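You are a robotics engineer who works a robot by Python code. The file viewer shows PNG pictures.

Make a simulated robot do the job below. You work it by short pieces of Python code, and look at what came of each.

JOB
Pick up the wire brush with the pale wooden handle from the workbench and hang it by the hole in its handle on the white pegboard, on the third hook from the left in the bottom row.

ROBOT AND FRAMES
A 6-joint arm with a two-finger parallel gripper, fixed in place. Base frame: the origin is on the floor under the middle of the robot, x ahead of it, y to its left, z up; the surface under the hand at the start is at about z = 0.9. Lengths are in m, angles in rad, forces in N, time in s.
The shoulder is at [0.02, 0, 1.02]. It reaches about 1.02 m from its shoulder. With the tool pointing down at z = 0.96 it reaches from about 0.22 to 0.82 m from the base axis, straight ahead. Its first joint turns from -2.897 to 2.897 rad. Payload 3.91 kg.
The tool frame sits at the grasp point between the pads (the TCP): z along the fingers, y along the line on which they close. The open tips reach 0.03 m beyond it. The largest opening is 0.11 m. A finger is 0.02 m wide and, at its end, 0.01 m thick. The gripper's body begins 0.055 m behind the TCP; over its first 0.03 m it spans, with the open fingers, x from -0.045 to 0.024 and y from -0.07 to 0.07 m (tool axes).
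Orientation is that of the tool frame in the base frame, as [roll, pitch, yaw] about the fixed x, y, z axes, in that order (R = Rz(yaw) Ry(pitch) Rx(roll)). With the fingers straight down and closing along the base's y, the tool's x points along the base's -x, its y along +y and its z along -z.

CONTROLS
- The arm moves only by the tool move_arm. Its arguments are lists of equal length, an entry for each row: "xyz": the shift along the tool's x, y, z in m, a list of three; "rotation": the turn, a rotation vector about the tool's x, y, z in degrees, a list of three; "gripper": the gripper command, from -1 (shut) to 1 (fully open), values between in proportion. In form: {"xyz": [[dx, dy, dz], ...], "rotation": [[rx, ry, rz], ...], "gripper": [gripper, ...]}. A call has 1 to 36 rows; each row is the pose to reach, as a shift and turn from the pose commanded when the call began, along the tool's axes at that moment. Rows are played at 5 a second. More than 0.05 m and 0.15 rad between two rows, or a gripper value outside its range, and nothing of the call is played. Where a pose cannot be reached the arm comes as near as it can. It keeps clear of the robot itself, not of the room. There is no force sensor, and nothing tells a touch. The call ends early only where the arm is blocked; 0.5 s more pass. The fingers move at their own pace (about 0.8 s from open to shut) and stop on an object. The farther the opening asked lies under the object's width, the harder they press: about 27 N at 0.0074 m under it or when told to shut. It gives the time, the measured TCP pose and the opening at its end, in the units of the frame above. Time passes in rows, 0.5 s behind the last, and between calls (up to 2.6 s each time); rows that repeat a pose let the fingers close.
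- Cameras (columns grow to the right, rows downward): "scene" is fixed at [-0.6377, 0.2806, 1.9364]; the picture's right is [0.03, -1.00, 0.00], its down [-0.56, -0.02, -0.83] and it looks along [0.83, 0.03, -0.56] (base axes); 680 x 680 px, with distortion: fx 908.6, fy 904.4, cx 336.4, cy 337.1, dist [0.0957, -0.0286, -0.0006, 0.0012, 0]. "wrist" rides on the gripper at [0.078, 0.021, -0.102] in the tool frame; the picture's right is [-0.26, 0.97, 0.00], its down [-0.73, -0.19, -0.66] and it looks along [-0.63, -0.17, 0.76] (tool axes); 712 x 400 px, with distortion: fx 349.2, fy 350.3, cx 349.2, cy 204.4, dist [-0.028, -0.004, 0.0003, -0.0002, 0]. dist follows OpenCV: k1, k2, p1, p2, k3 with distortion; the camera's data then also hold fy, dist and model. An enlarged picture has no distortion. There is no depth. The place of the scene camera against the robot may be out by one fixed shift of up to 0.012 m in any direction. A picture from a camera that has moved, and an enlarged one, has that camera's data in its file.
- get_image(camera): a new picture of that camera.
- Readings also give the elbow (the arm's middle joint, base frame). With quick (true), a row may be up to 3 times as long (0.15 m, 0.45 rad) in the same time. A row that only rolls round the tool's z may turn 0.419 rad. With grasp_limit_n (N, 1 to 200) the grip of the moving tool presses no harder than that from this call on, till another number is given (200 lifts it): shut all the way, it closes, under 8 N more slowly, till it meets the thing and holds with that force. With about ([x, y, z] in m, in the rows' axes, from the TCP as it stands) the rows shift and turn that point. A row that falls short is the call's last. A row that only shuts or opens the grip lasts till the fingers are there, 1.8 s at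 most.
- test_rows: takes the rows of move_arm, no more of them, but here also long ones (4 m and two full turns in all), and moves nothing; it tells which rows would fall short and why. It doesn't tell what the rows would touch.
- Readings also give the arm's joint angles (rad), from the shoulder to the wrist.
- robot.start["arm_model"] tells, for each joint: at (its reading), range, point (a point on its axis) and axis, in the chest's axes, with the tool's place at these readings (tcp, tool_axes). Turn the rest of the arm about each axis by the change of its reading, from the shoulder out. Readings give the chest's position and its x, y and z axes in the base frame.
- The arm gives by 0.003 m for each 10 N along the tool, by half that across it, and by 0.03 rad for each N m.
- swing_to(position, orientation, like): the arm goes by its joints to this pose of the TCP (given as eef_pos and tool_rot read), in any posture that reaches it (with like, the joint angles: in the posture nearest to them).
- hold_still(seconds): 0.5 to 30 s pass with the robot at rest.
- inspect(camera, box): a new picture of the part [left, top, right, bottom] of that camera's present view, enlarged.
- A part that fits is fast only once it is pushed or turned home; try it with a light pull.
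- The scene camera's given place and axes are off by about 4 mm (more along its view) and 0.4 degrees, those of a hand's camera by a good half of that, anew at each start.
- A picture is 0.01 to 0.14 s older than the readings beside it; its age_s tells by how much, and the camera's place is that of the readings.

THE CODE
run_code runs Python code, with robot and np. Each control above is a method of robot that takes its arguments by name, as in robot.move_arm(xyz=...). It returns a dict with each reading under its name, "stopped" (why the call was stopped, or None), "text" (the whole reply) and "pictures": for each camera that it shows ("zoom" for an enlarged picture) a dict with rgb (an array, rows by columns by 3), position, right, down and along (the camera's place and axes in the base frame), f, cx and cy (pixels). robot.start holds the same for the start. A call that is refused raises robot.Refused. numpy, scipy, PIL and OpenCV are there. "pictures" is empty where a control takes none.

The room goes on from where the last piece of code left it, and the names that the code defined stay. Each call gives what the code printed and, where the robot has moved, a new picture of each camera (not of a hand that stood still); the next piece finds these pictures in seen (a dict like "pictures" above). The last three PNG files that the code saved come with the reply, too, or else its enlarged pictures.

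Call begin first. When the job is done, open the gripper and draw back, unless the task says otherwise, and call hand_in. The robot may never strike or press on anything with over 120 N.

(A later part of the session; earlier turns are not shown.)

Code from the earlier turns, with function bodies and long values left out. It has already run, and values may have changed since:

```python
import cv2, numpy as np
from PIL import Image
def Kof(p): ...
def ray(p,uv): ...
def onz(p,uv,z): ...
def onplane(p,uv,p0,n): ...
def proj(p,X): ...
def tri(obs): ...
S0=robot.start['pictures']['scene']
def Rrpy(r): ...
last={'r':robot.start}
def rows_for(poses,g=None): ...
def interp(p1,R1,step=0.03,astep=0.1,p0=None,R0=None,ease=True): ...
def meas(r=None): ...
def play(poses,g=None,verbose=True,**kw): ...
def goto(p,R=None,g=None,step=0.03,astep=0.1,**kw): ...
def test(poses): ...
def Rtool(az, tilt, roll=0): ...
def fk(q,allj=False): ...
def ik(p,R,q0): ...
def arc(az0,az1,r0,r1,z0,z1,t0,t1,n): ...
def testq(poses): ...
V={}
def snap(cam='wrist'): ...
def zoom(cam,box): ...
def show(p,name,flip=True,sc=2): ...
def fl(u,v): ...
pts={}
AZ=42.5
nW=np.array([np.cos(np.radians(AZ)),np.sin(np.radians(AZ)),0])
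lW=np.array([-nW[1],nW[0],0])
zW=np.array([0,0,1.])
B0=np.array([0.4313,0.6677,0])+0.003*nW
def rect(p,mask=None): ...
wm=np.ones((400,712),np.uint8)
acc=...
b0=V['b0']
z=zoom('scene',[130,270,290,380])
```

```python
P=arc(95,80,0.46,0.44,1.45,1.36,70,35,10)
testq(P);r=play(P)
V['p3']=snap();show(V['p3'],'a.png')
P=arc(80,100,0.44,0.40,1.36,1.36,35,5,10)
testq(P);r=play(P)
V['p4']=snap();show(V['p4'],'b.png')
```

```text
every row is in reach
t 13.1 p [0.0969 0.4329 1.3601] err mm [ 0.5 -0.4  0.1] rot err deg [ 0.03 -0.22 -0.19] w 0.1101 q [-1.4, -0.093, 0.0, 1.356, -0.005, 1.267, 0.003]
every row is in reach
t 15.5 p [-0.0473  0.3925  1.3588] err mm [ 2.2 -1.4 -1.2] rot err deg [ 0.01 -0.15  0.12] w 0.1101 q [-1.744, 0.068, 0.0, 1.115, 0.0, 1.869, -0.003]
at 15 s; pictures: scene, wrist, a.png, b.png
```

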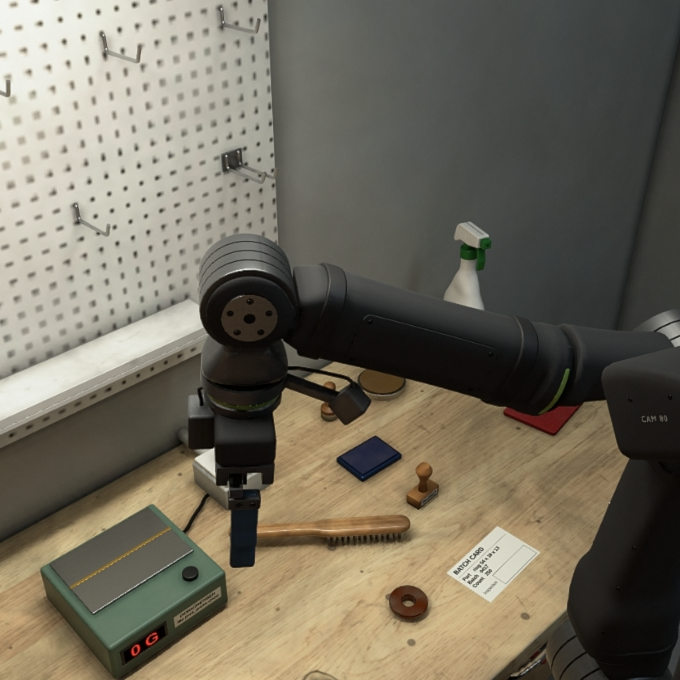

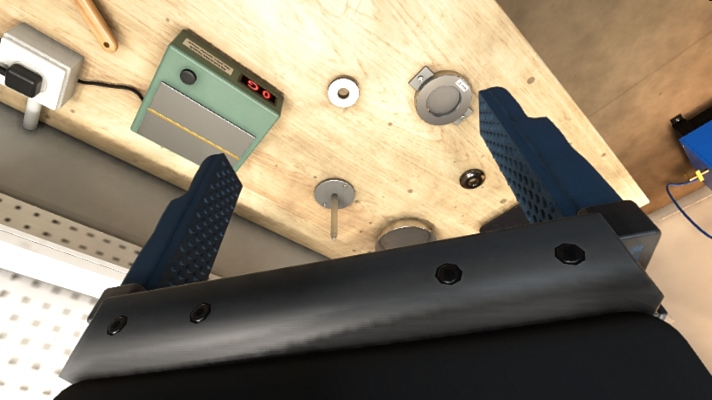

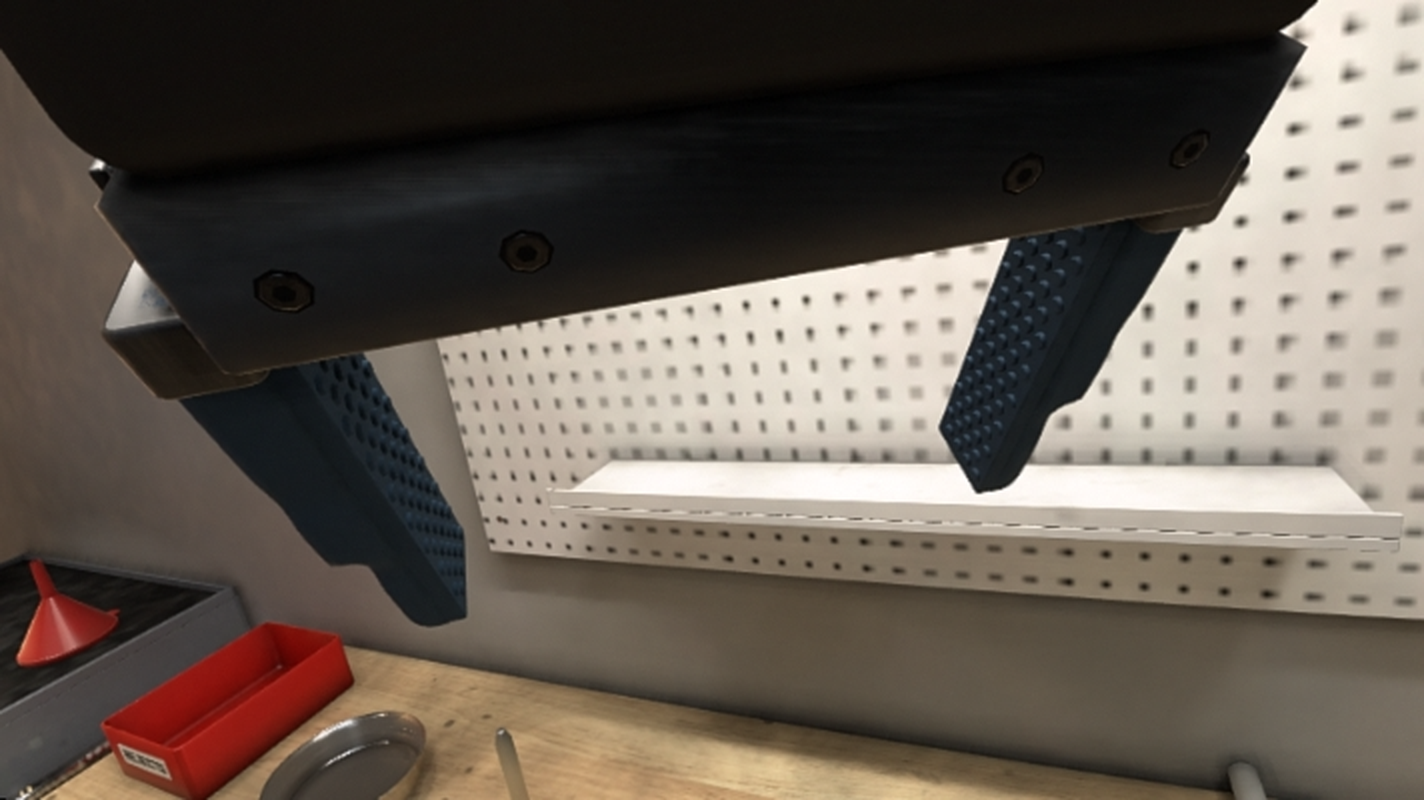

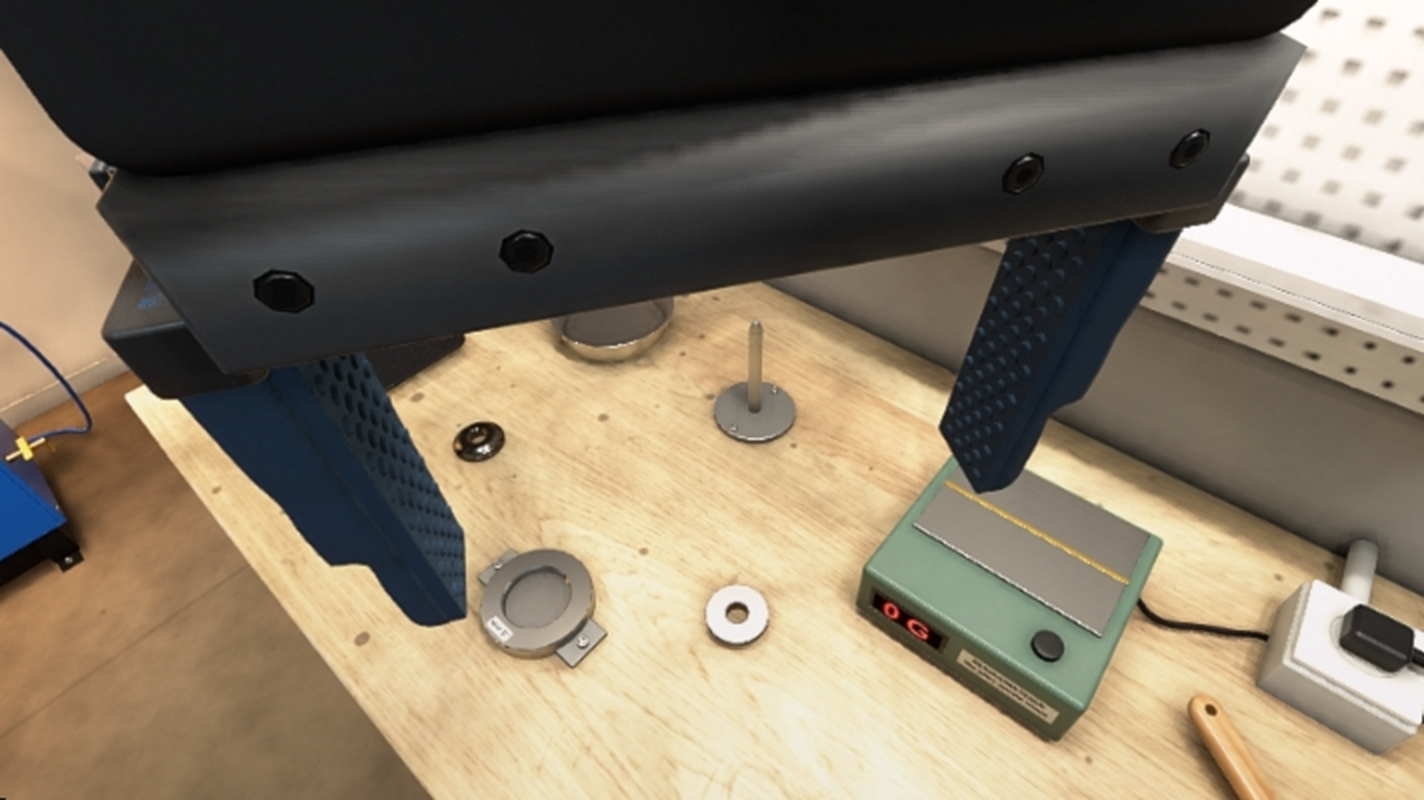

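```python
p_,R_=V['p3']['tcp']
camP=R_.T@(V['p3']['position']-p_); camR=R_.T@np.array([V['p3']['right'],V['p3']['down'],V['p3']['along']]).T
print(camP,camR)
for k in ['p0','p1','p2','p4']:
    p_,R_=V[k]['tcp']; print(R_.T@(V[k]['position']-p_),R_.T@V[k]['along'])
GP=np.array([(x,y,0.03) for x in(-.01,.01) for y in(-.066,.066)]+[(x,y,z) for x in(-.045,.026) for y in(-.075,.075) for z in(-.055,-.125)]+[(0.078+a,0.021+b,-0.102+c) for a in(-.025,.025) for b in(-.025,.025) for c in(-.03,.02)]+[(x,y,z) for x in(-.055,.055) for y in(-.06,.06) for z in(-.16,-.26)])
def wall_d(X): return (B0-np.atleast_2d(X))@nW
def clear(p,R): return wall_d(GP@R.T+p).min()
def viewpose(T,az,tilt,dist,uv=(349,170),roll=0):
    R=Rtool(az,tilt,roll); d=np.array([(uv[0]-349.2)/349.2,(uv[1]-204.4)/350.3,1]);d/=np.linalg.norm(d)
    return np.array(T)-R@(camP+dist*camR@d),R
HT=np.array([0.385,0.618,1.39])
q=last['r']['joint angles']
for az,tilt,dist in [(60,55,.22),(105,50,.24),(15,50,.24),(60,10,.24),(120,35,.26),(0,35,.26)]:
    p,R=viewpose(HT,az,tilt,dist); qq,e=ik(p,R,[-1,0,0,1.4,0,1,0]); print(az,tilt,p,round(clear(p,R),3),qq,round(e,4), 'hook in tool',R.T@(HT-p))
```

```text
[ 0.0782  0.0223 -0.1009] [[-0.257  -0.729  -0.6344]
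 [ 0.9664 -0.1944 -0.1684]
 [-0.0006 -0.6563  0.7544]]
[ 0.0771  0.0212 -0.1015] [-0.6339 -0.1703  0.7546]
[ 0.0769  0.0215 -0.1013] [-0.6313 -0.1694  0.7568]
[ 0.0774  0.0201 -0.1013] [-0.634  -0.1688  0.7547]
[ 0.0769  0.0219 -0.1019] [-0.6331 -0.1675  0.7557]
60 55 [0.3309 0.5453 1.3981] 0.111 [-1.0549  0.2315  0.      1.0642 -0.0083  0.8861  0.0097] 0.0 hook in tool [-0.045  -0.0105  0.0784]
105 50 [0.4001 0.5096 1.4078] 0.061 [-0.7054  0.5017  0.      0.6466  0.7647  1.5345 -0.9689] 0.0 hook in tool [-0.0562 -0.0135  0.0947]
15 50 [0.2766 0.6029 1.4078] 0.104 [-1.3865  0.5661  0.      0.5498 -0.7631  1.5564  0.9449] 0.0 hook in tool [-0.0562 -0.0135  0.0947]
60 10 [0.3375 0.5626 1.4735] 0.087 [-1.0579  0.8077  0.     -0.1461 -0.0025  2.1982  0.009 ] 0.0641 hook in tool [-0.0562 -0.0135  0.0947]
120 35 [0.4302 0.5069 1.4422] 0.038 [-0.7079  0.8773  0.     -0.146   0.7305  2.0907 -0.8958] 0.0288 hook in tool [-0.0674 -0.0164  0.111 ]
0 35 [0.2662 0.6344 1.4422] 0.084 [-1.3782  0.897   0.     -0.1461 -0.7171  2.0412  0.9071] 0.046 hook in tool [-0.0674 -0.0164  0.111 ]
at 15 s; pictures: none, as the robot has not moved
```

```python
camP=np.array([0.0776,0.0212,-0.1015])
def look(T,name,half=40,cam='wrist'):
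    p=snap(cam); uv=proj(p,T)[0]
    if cam=='wrist': box=[uv[0]-60,uv[1]-34,uv[0]+60,uv[1]+34] if half==40 else [uv[0]-half*1.78,uv[1]-half,uv[0]+half*1.78,uv[1]+half]
    else: box=[uv[0]-half,uv[1]-half,uv[0]+half,uv[1]+half]
    z=zoom(cam,box); V[name]=p; V[name+'z']=z; return p,z
P=arc(100,62,0.40,0.50,1.36,1.38,5,50,14)
testq(P);r=play(P)
p,R=viewpose(HT,62,55,.22)
P=interp(p,R);testq(P);r=play(P)
a,z=look(HT,'h0',half=55)
print(z['rgb'].shape,z['f'])
show(z,'a.png',sc=2)
```

```text
every row is in reach
t 18.7 p [0.2553 0.441  1.3798] err mm [ 0.6 -0.5 -0.2] rot err deg [-0.03 -0.22  0.07] w 0.1101 q [-1.082, -0.052, 0.0, 1.363, -0.003, 0.958, -0.002]
every row is in reach
t 20.5 p [0.3331 0.5444 1.3969] err mm [ 0.5  0.3 -0.4] rot err deg [-0.08  0.21  0.19] w 0.1101 q [-1.037, 0.232, 0.0, 1.065, 0.051, 0.89, -0.058]
(398, 712, 3) 1261.5
at 21 s; pictures: scene, wrist, a.png
```

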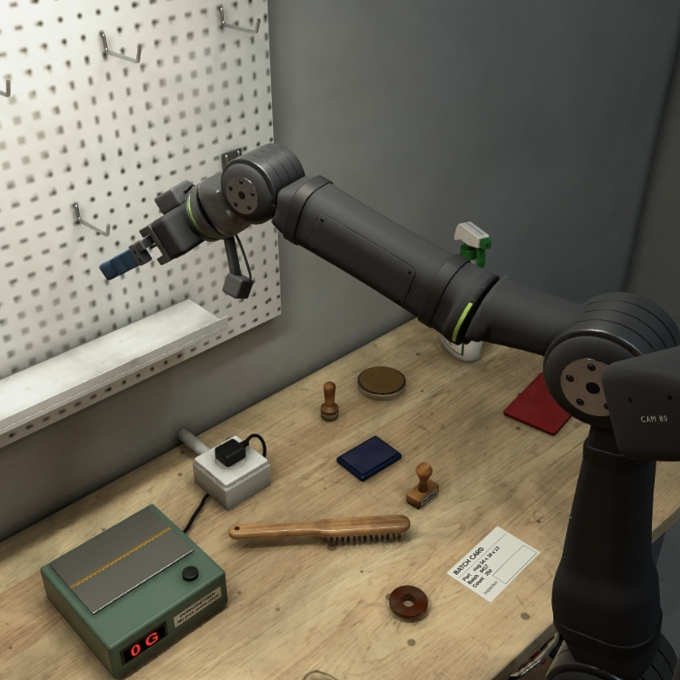

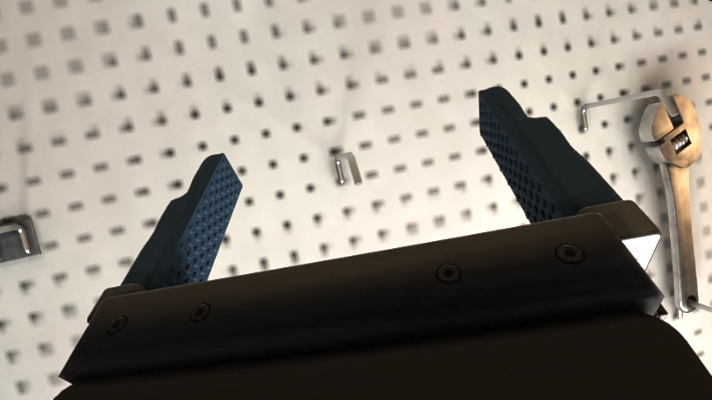

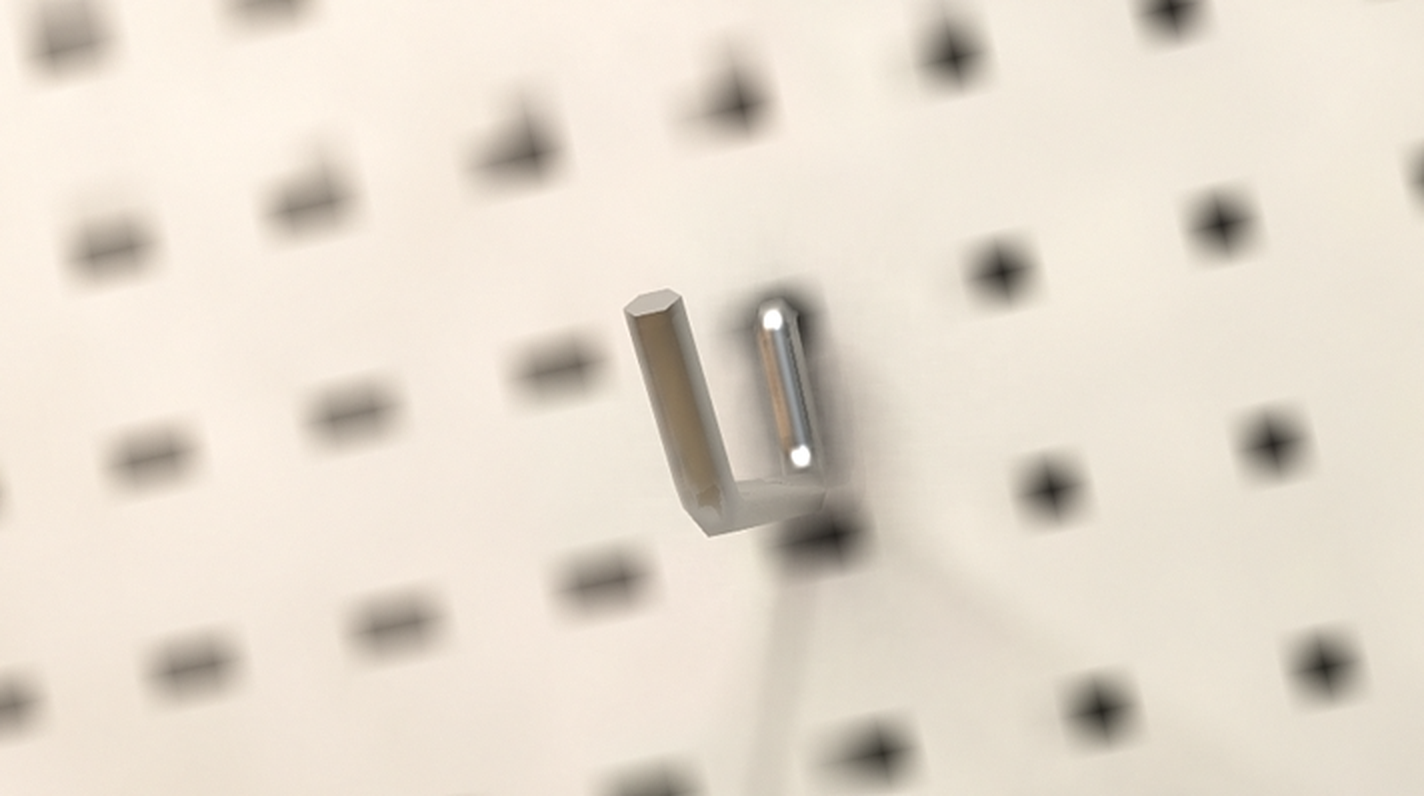

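```python
def orbit(T,a0,a1,n):
    return [viewpose(T,*(np.array(a0)+(np.array(a1)-np.array(a0))*t)) for t in np.arange(1,n+1)/n]
P=orbit(HT,(62,55,.22),(100,52,.24),10);print(min(clear(*x) for x in P));testq(P);play(P)
a,z=look(HT+0.012*nW,'h1',half=55);show(z,'a.png',sc=2)
P=orbit(HT,(100,52,.24),(15,50,.24),20);print(min(clear(*x) for x in P));testq(P);play(P)
a,z=look(HT+0.012*nW,'h2',half=55);show(z,'b.png',sc=2)
```

```text
0.06997110638391686
every row is in reach
t 23.0 p [0.3877 0.5072 1.405 ] err mm [-1.9 -0.8  1.8] rot err deg [ 0.1  -0.11 -0.26] w 0.1101 q [-0.721, 0.419, 0.0, 0.789, 0.75, 1.401, -0.944]
0.07697460746255018
every row is in reach
t 27.5 p [0.2767 0.603  1.4054] err mm [ 0.4 -1.  -1.6] rot err deg [ 0.17  0.15 -0.05] w 0.1101 q [-1.386, 0.564, 0.0, 0.555, -0.763, 1.553, 0.949]
at 27 s; pictures: scene, wrist, a.png, b.png
```

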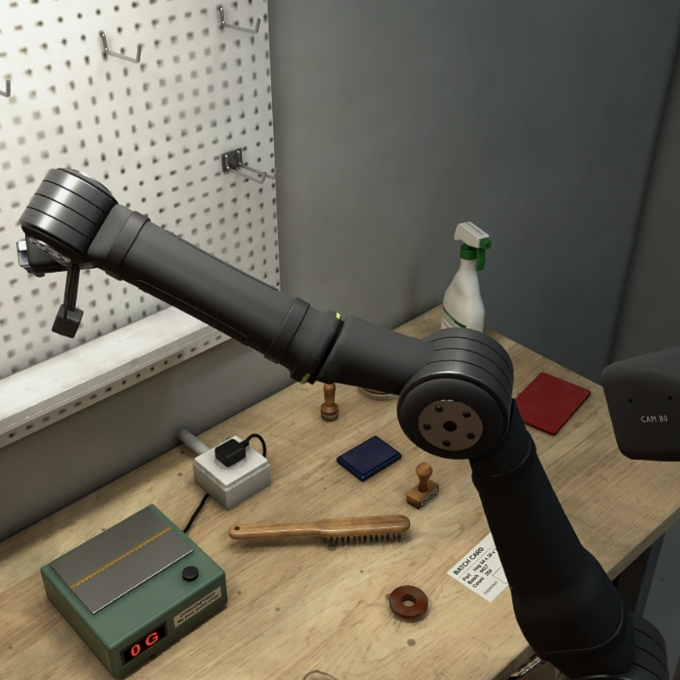

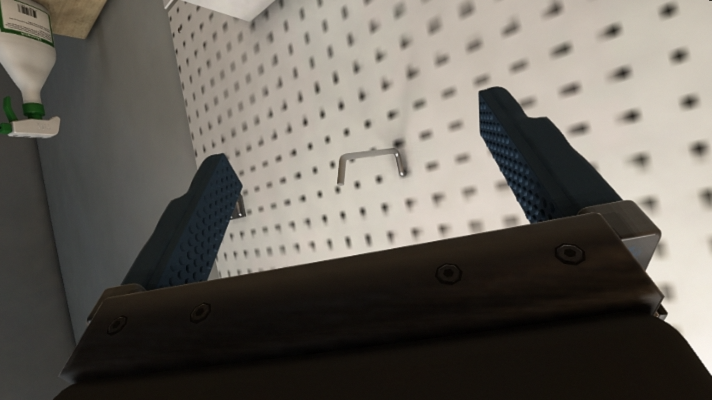

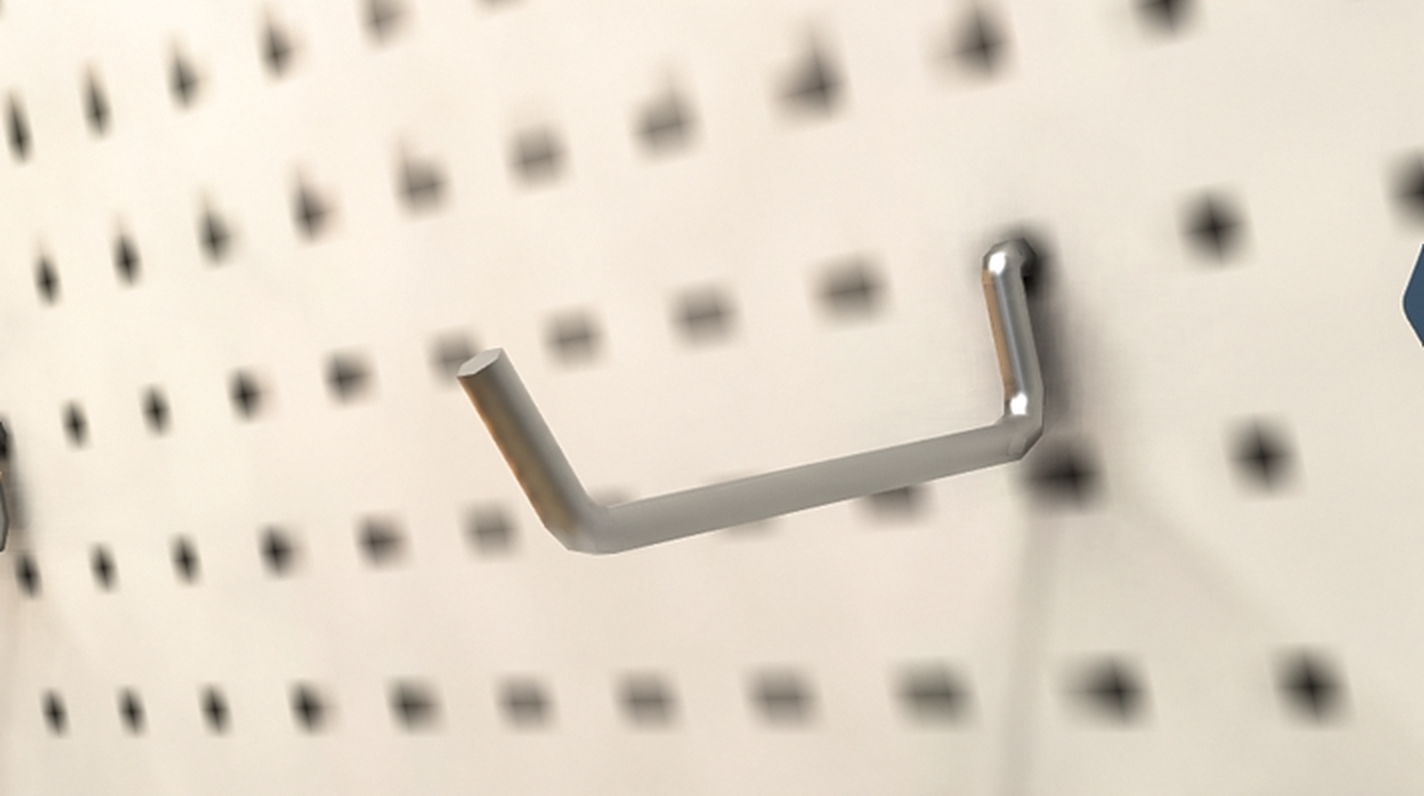

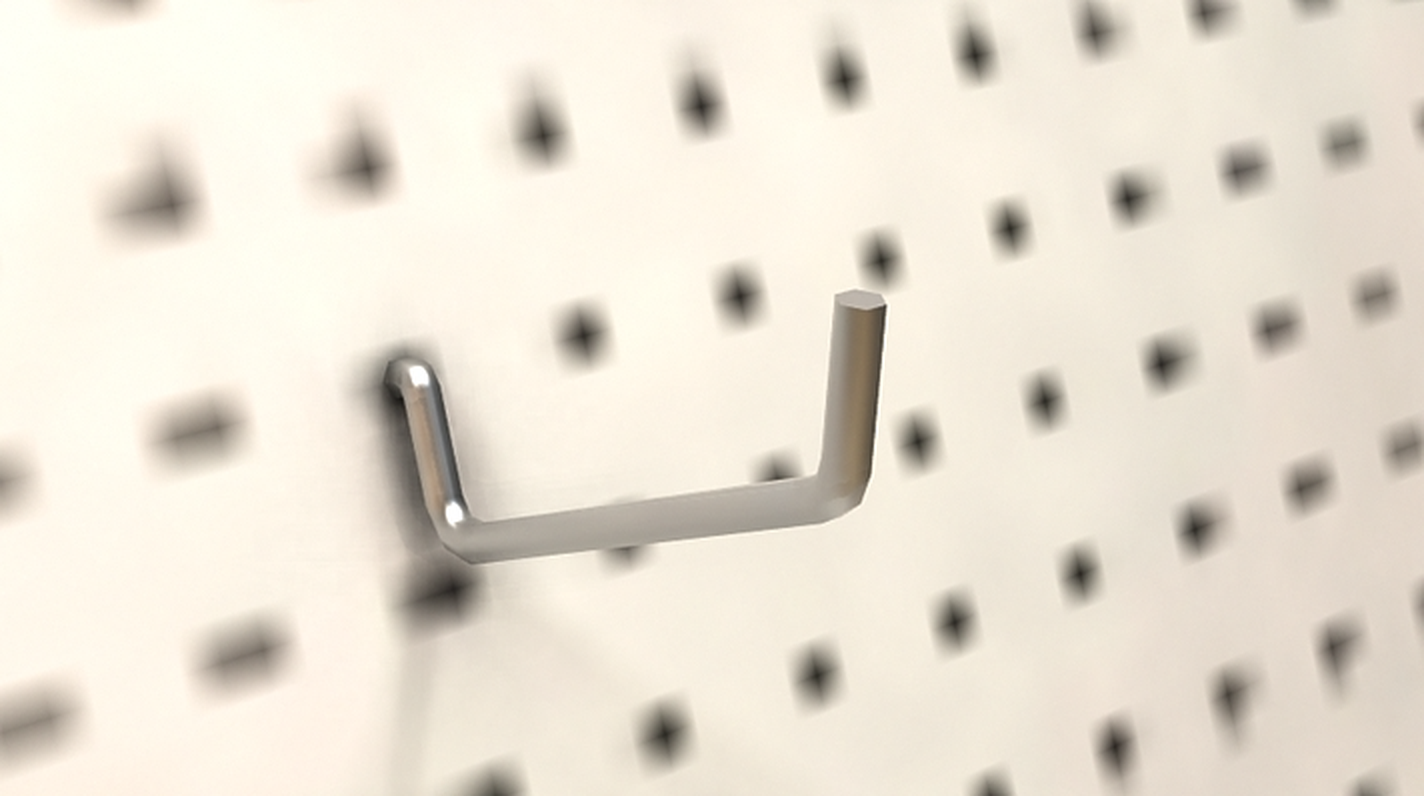

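```python
def fz(name,U,Vv,sc=2):
    h,w=V[name]['rgb'].shape[:2]
    return (V[name],(w-0.5-(U+.5)/sc,h-0.5-(Vv+.5)/sc))
O={}
O['tip']=[fz('h0z',653,302),fz('h1z',480,362),fz('h2z',860,299)]
O['bend']=[fz('h0z',712,514),fz('h1z',579,535),fz('h2z',842,496)]
O['root']=[fz('h0z',806,492),fz('h1z',1024,439),fz('h2z',458,546)]
O['a']=[fz('h0z',1002,272),fz('h1z',1213,228),fz('h2z',583,335)]
O['b']=[fz('h0z',1051,490),fz('h1z',1263,457)]
O['c']=[fz('h0z',953,55),fz('h1z',1166,2),fz('h2z',543,131)]
O['d']=[fz('h0z',1100,711),fz('h1z',1310,688),fz('h2z',664,735)]
O['e']=[fz('h0z',738,102),fz('h1z',980,44),fz('h2z',366,164)]
O['f']=[fz('h0z',1222,223),fz('h2z',740,296)]
O['g']=[fz('h0z',1324,667),fz('h2z',817,676)]
O['h']=[fz('h0z',560,369),fz('h1z',851,288),fz('h2z',198,429)]
O['i']=[fz('h0z',601,581),fz('h2z',243,655)]
X={}
for k,o in O.items():
    X[k],res=tri(o);d=X[k]-B0;print(k,X[k],'n,l,z',np.array([-d@nW,d@lW,d[2]]),res)
t=X['tip']-X['bend'];print(np.linalg.norm(t),np.degrees(np.arctan2(t[2],-t@nW)),t@lW)
t=X['bend']-X['root'];print(np.linalg.norm(t),np.degrees(np.arctan2(t[2],-t@nW)),np.degrees(np.arctan2(-t[1],-t[0])))
print('wire dia',52/2/V['h2z']['f']*np.linalg.norm(X['tip']-V['h2z']['position']),58/2/V['h0z']['f']*np.linalg.norm(X['tip']-V['h0z']['position']))
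```

```text
tip [0.3741 0.6083 1.3981] n,l,z [ 0.0853 -0.0051  1.3981] [array([ 0. , -4.3]), array([-0.2,  1.7]), array([-0.2,  2.1])]
bend [0.3795 0.6141 1.3802] n,l,z [ 0.0774 -0.0045  1.3802] [array([ 0.4, -3.1]), array([-0.5,  0.5]), array([0. , 2.3])]
root [0.4281 0.6633 1.3762] n,l,z [ 0.0083 -0.0011  1.3762] [array([-0.3, -4.3]), array([0.1, 1.9]), array([0.1, 2.1])]
a [0.4506 0.6486 1.3956] n,l,z [ 0.0017 -0.0271  1.3956] [array([-0.1, -3.2]), array([0.1, 1.9]), array([-0.1,  1.2])]
b [0.4505 0.6483 1.3709] n,l,z [ 0.0019 -0.0273  1.3709] [array([-0.9, -2.5]), array([0.7, 2.6])]
c [0.4506 0.6484 1.4206] n,l,z [ 0.0018 -0.0273  1.4206] [array([-0.5, -3.2]), array([0.8, 3.6]), array([-0.2, -0.4])]
d [0.4505 0.6487 1.3458] n,l,z [ 0.0017 -0.027   1.3458] [array([-0.4, -3.9]), array([0.1, 2. ]), array([0.2, 1.8])]
e [0.4328 0.6661 1.4209] n,l,z [ 0.003  -0.0022  1.4209] [array([-0.2, -3.4]), array([0.2, 2. ]), array([-0.1,  1.2])]
f [0.4683 0.6309 1.3958] n,l,z [ 0.0006 -0.0521  1.3958] [array([-0.3, -2.4]), array([0.3, 2. ])]
g [0.468  0.631  1.3461] n,l,z [ 0.0007 -0.0518  1.3461] [array([-0.3, -2.8]), array([0.6, 2.3])]
h [0.4143 0.6855 1.3958] n,l,z [0.0036 0.0246 1.3958] [array([ 0.1, -2.4]), array([-0.2,  0.6]), array([0. , 1.7])]
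i [0.4138 0.6855 1.371 ] n,l,z [0.0039 0.0249 1.371 ] [array([-0.2, -3.2]), array([0.6, 3.3])]
0.01959940604890822 66.22767504549024 -0.0005938490953408934
0.06930588417025962 3.328687316828373 45.33168787233332
wire dia 0.004719464292140337 0.0047165740674897485
at 27 s; pictures: none, as the robot has not moved
```

```python
P=orbit(HT,(15,50,.24),(55,40,.24),12);print(min(clear(*x) for x in P));testq(P);play(P)
a,z=look(HT+0.012*nW,'h3',half=55);show(z,'a.png',sc=2)
SH=np.array([0.49,0.50,1.20])
p,R=viewpose(SH,60,25,.30);print(p,clear(p,R))
P=interp(p,R);testq(P);print(min(clear(*x) for x in P));play(P)
a,z=look(SH,'s0',half=55);show(z,'b.png',sc=2)
```

```text
0.10987578990156148
every row is in reach
t 30.3 p [0.3148 0.5417 1.4253] err mm [ 1.4  0.5 -0.3] rot err deg [ 0.21 -0.29  0.23] w 0.1101 q [-1.105, 0.351, 0.0, 0.742, -0.096, 1.353, 0.127]
[0.3984 0.3885 1.2914] 0.17527873852546538
every row is in reach
0.13651397659511907
t 32.6 p [0.399  0.3885 1.2902] err mm [ 0.6  0.  -1.2] rot err deg [-0.11 -0.15 -0.06] w 0.1101 q [-0.754, 0.216, 0.0, 1.178, 0.122, 1.328, -0.297]
at 33 s; pictures: scene, wrist, a.png, b.png
```

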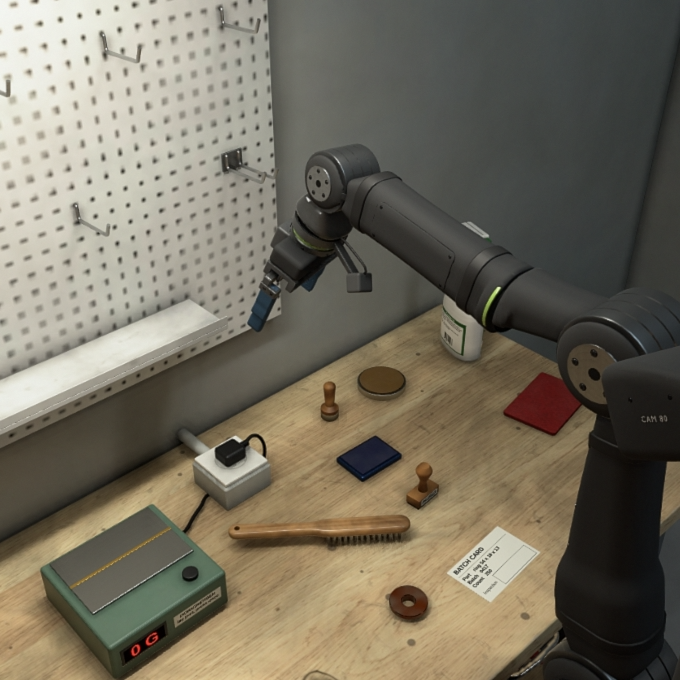

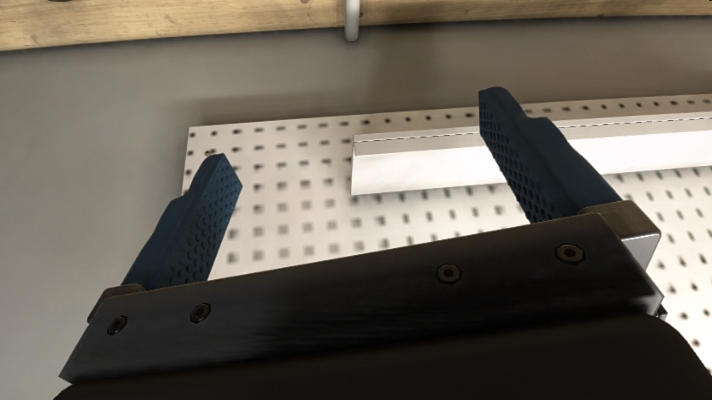

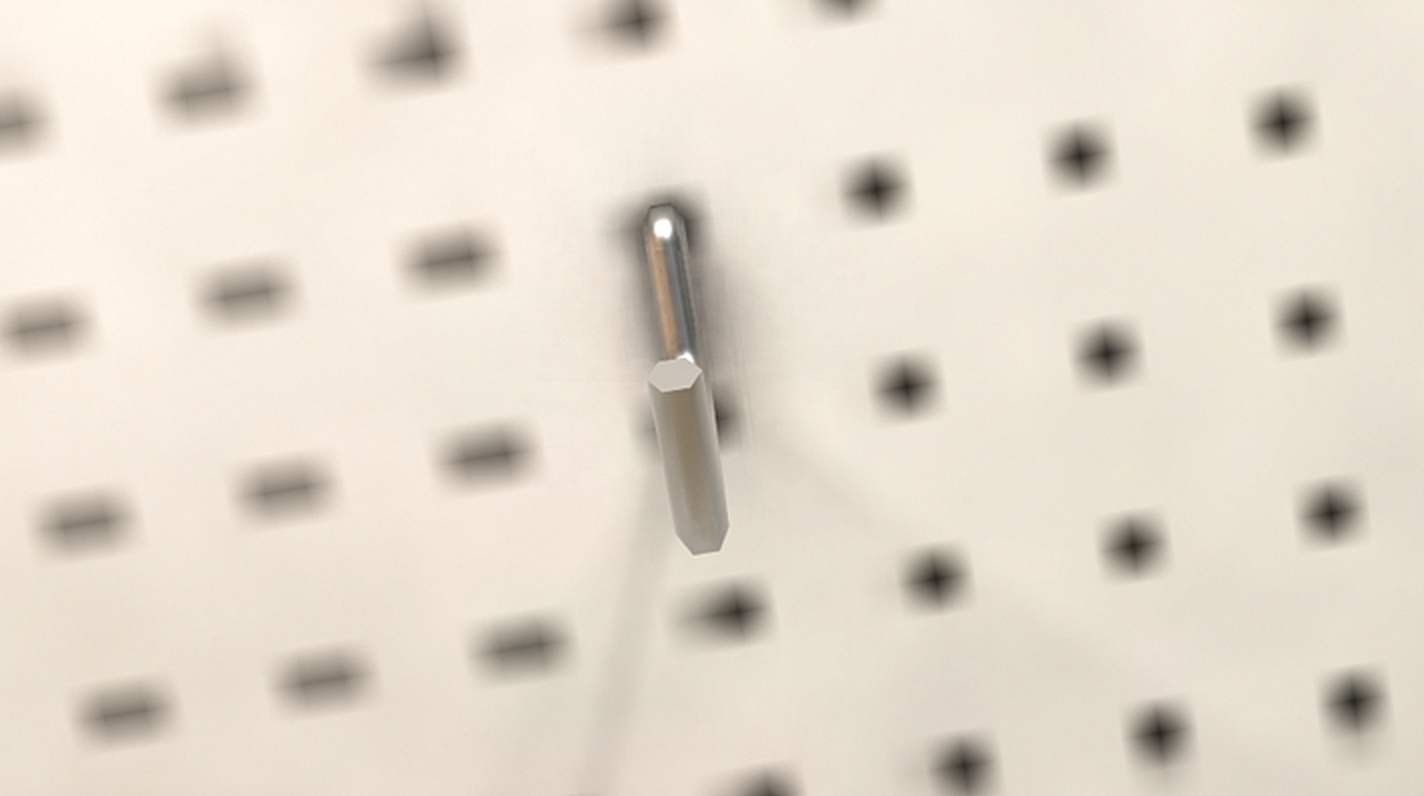

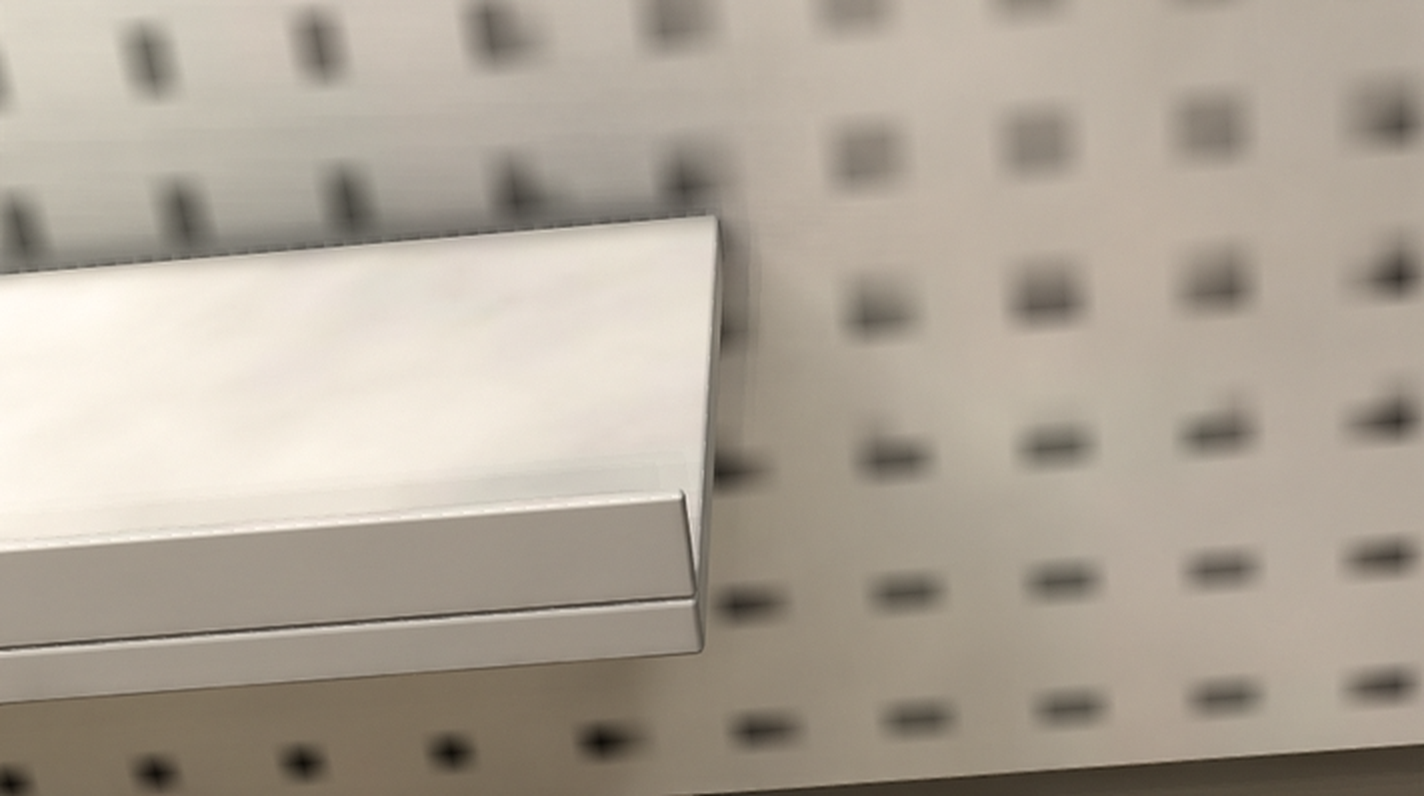

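```python
AZ=44.8
nW=np.array([np.cos(np.radians(AZ)),np.sin(np.radians(AZ)),0]); lW=np.array([-nW[1],nW[0],0])
B0=np.array([0.4326,0.6667,0])
def nlz(X): d=np.array(X)-B0; return np.array([-d@nW,d@lW,d[2]])
O['tip'].append(fz('h3z',675,375));O['a'].append(fz('h3z',876,188));O['b'].append(fz('h3z',906,385));O['d'].append(fz('h3z',935,578));O['e'].append(fz('h3z',638,20));O['f'].append(fz('h3z',1080,157));O['g'].append(fz('h3z',1134,545));O['h'].append(fz('h3z',451,258));O['i'].append(fz('h3z',486,455))
O['lip']=[fz('s0z',684,494),fz('p0',1027,725),fz('p3',1401,514)]
O['lipb']=[fz('s0z',702,652),fz('p0',1034,768),fz('p3',1398,551)]
O['shb']=[fz('s0z',717,215),fz('p0',985,692),fz('p3',1329,466)]
for k in O:
    X[k],res=tri(O[k]);print(k,X[k],nlz(X[k]),res)
HB=np.array([0.293,0.457,0.962])
p,R=viewpose(HB,96,-20,.26,uv=(349,150));print(p,clear(p,R))
P=interp(p,R);testq(P);print(min(clear(*x) for x in P))
print(ik(p,R,last['r']['joint angles']))
```

```text
tip [0.374  0.6087 1.3984] [0.0824 0.0002 1.3984] [array([ 2.3, -3.1]), array([0.5, 3.1]), array([2.4, 3.1]), array([-4.4, -4. ])]
bend [0.3795 0.6141 1.3802] [0.0747 0.0001 1.3802] [array([ 0.4, -3.1]), array([-0.5,  0.5]), array([0. , 2.3])]
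root [0.4281 0.6633 1.3762] [0.0056 0.0007 1.3762] [array([-0.3, -4.3]), array([0.1, 1.9]), array([0.1, 2.1])]
a [0.4506 0.6491 1.3959] [-0.0004 -0.0252  1.3959] [array([ 1.8, -1.9]), array([0.8, 3.7]), array([2.4, 2.3]), array([-4.3, -4.3])]
b [0.4514 0.6505 1.3711] [-0.0019 -0.0248  1.3711] [array([ 3.1, -1.8]), array([-0.7,  5.1]), array([-2.7, -3. ])]
c [0.4506 0.6484 1.4206] [ 0.0001 -0.0257  1.4206] [array([-0.5, -3.2]), array([0.8, 3.6]), array([-0.2, -0.4])]
d [0.4505 0.6493 1.3461] [-0.0004 -0.025   1.3461] [array([ 1.8, -2.6]), array([1.1, 3.9]), array([2.9, 2.6]), array([-4.7, -4.1])]
e [0.4328 0.6666 1.4212] [-0.     -0.0002  1.4212] [array([ 1.5, -2.5]), array([0.9, 3.1]), array([2.2, 2.2]), array([-3.9, -3.2])]
f [0.4677 0.6312 1.3961] [ 0.0001 -0.0499  1.3961] [array([ 2.5, -1.4]), array([1.8, 2.9]), array([-3.7, -2.3])]
g [0.4676 0.6314 1.3465] [ 0.     -0.0497  1.3465] [array([ 2.6, -1.2]), array([2.4, 3.5]), array([-3.8, -3.2])]
h [0.4142 0.6861 1.3962] [-0.0006  0.0268  1.3962] [array([ 2.3, -1.2]), array([0.7, 2.1]), array([3.2, 2.8]), array([-5.1, -4. ])]
i [0.4134 0.6858 1.3716] [0.0002 0.0271 1.3716] [array([ 2.6, -1.5]), array([3., 5.]), array([-4.1, -3.4])]
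lip [0.4745 0.4896 1.1997] [ 0.0951 -0.1552  1.1997] [array([4.7, 3.7]), array([-1.8, -2.4]), array([0.1, 1.5])]
lipb [0.4727 0.4889 1.1797] [ 0.0968 -0.1544  1.1797] [array([7.4, 4.1]), array([-3.4, -2.6]), array([1. , 1.7])]
shb [0.5425 0.5579 1.1863] [-0.0013 -0.1547  1.1863] [array([3.4, 2.3]), array([-1.5, -1.6]), array([0.3, 1.1])]
[0.2799 0.4432 1.0926] 0.1309447142711209
every row is in reach
0.1309447142711209
(array([-1.1135,  0.5319,  0.    ,  1.2475, -0.1841,  1.6596, -0.5508]), np.float64(6.959667364347447e-10))
at 33 s; pictures: scene, wrist
```

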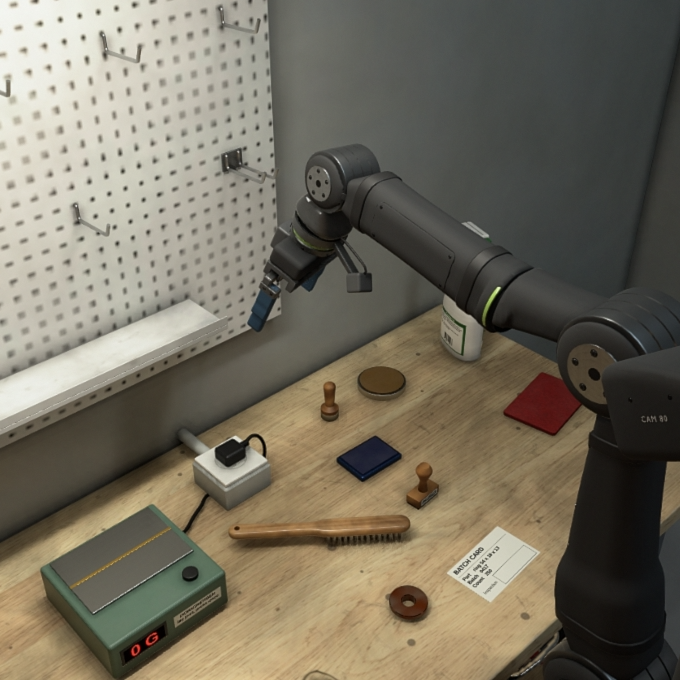

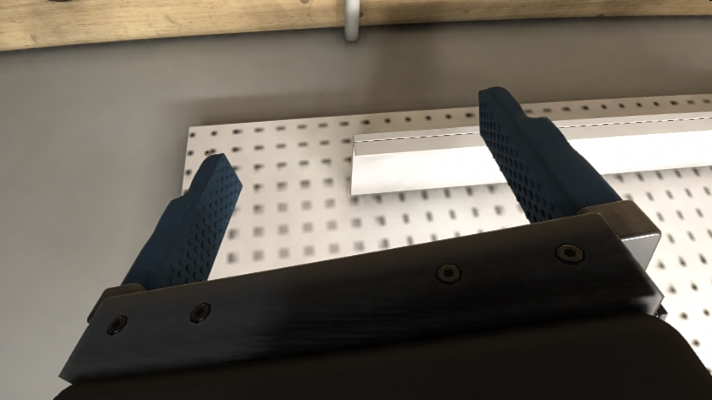

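```python
p,R=viewpose(HB,96,-15,.25,uv=(349,110));print(p,clear(p,R))
P=interp(p,R);testq(P);print(min(clear(*x) for x in P));play(P)
a,z=look(HB,'k0',half=40);show(z,'a.png',sc=2)
```

```text
[0.2856 0.461  1.0884] 0.12700830095295593
every row is in reach
0.12700830095295593
t 35.5 p [0.2873 0.4618 1.0878] err mm [ 1.7  0.8 -0.6] rot err deg [-0.03 -0.37  0.16] w 0.1101 q [-1.101, 0.543, 0.0, 1.229, -0.147, 1.59, -0.562]
at 35 s; pictures: scene, wrist, a.png
```

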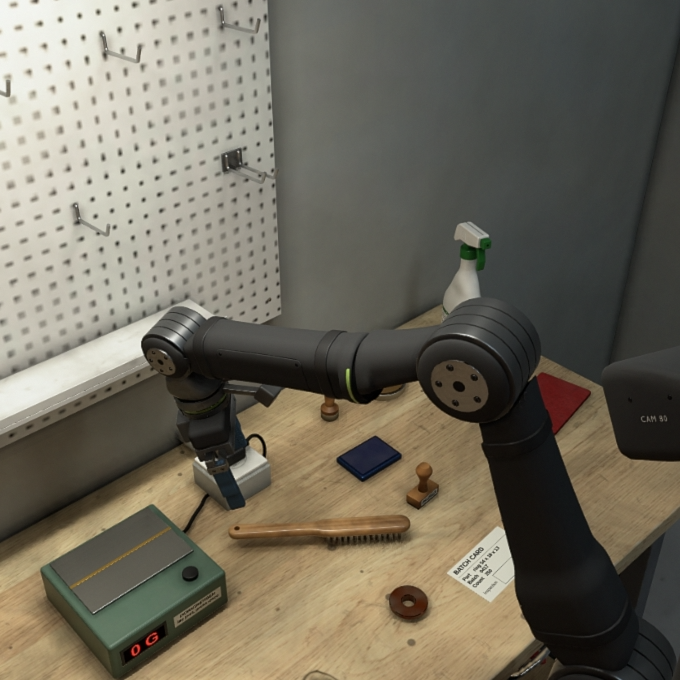

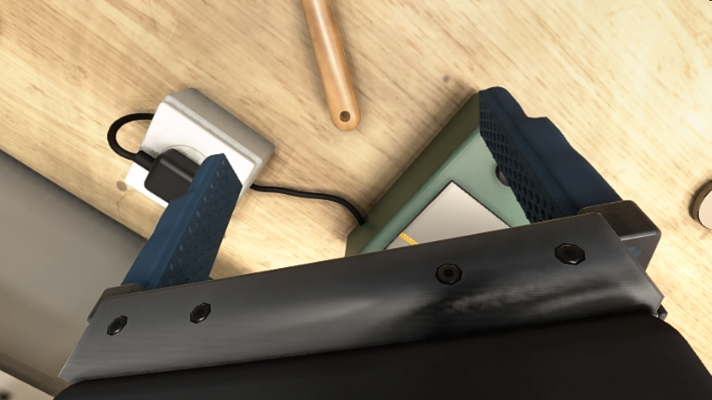

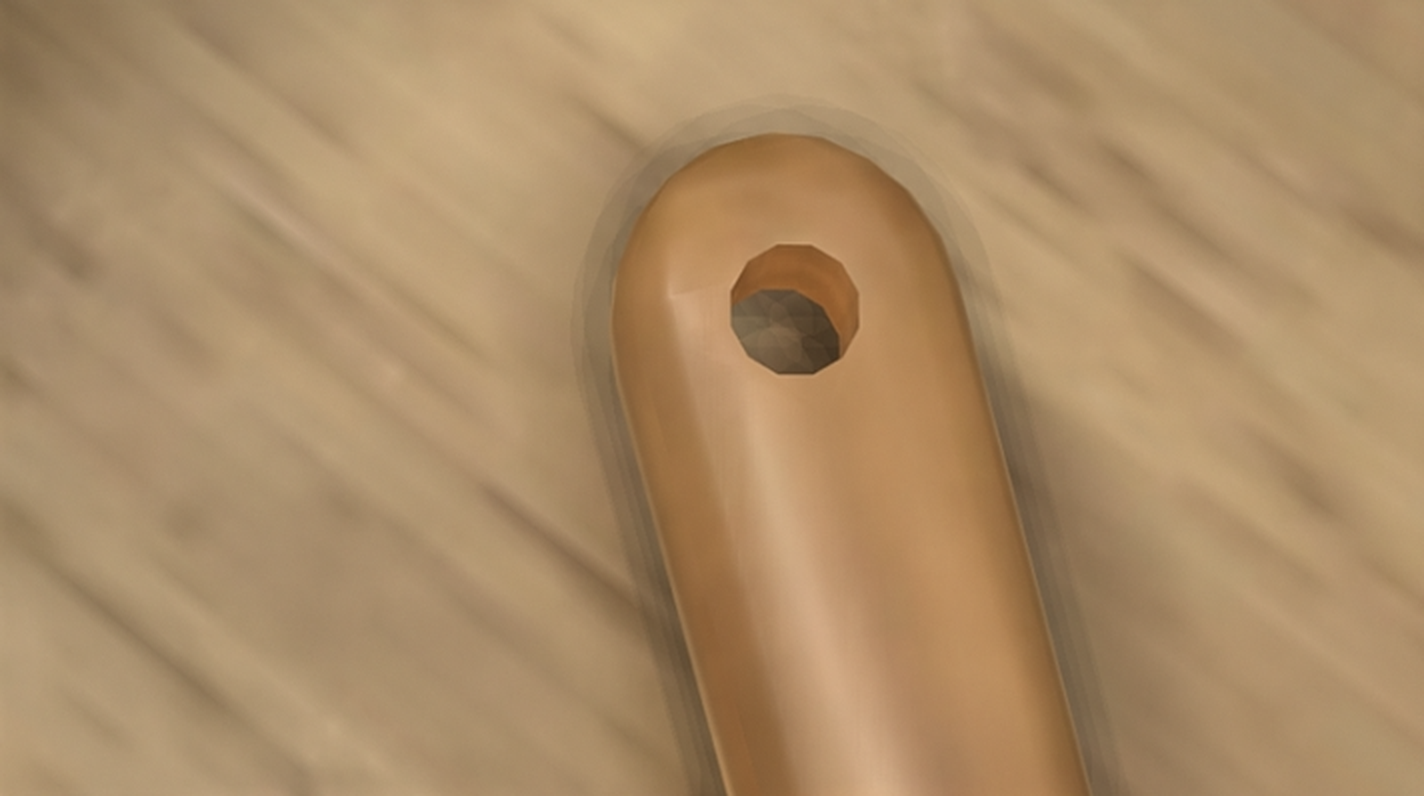

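```python
print(V['k0z']['f'])
BM=np.array([0.305,0.335,0.955])
p,R=viewpose(HB,96,0,.20,uv=(349,200));print(p,clear(p,R))
p=np.array([0.298,0.41,1.05]);R=Rtool(96,0)
P=interp(p,R);testq(P);play(P)
a,z=look(HB,'k1',half=40);show(z,'a.png',sc=2)
p,R=viewpose(BM,20,20,.36,uv=(349,130));print(p,clear(p,R))
P=interp(p,R);testq(P);play(P)
V['k2']=snap();show(V['k2'],'b.png')
a,z=look(HB-[0,0,0.008],'k2',half=40);show(z,'c.png',sc=2)
```

```text
2031.8
[0.2859 0.4086 1.013 ] 0.199304534042447
every row is in reach
t 36.8 p [0.2981 0.4088 1.0498] err mm [ 0.1 -1.2 -0.2] rot err deg [-0.07 -0.39  0.29] w 0.1101 q [-0.976, 0.382, 0.0, 1.539, -0.007, 1.218, -0.702]
[0.1478 0.3031 1.1242] 0.40556632618843513
every row is in reach
t 40.5 p [0.148  0.3025 1.1235] err mm [ 0.2 -0.6 -0.7] rot err deg [0.01 0.07 0.16] w 0.1101 q [-1.351, -0.169, 0.0, 1.948, -0.318, 1.187, 1.094]
at 40 s; pictures: scene, wrist, a.png, b.png, c.png
```

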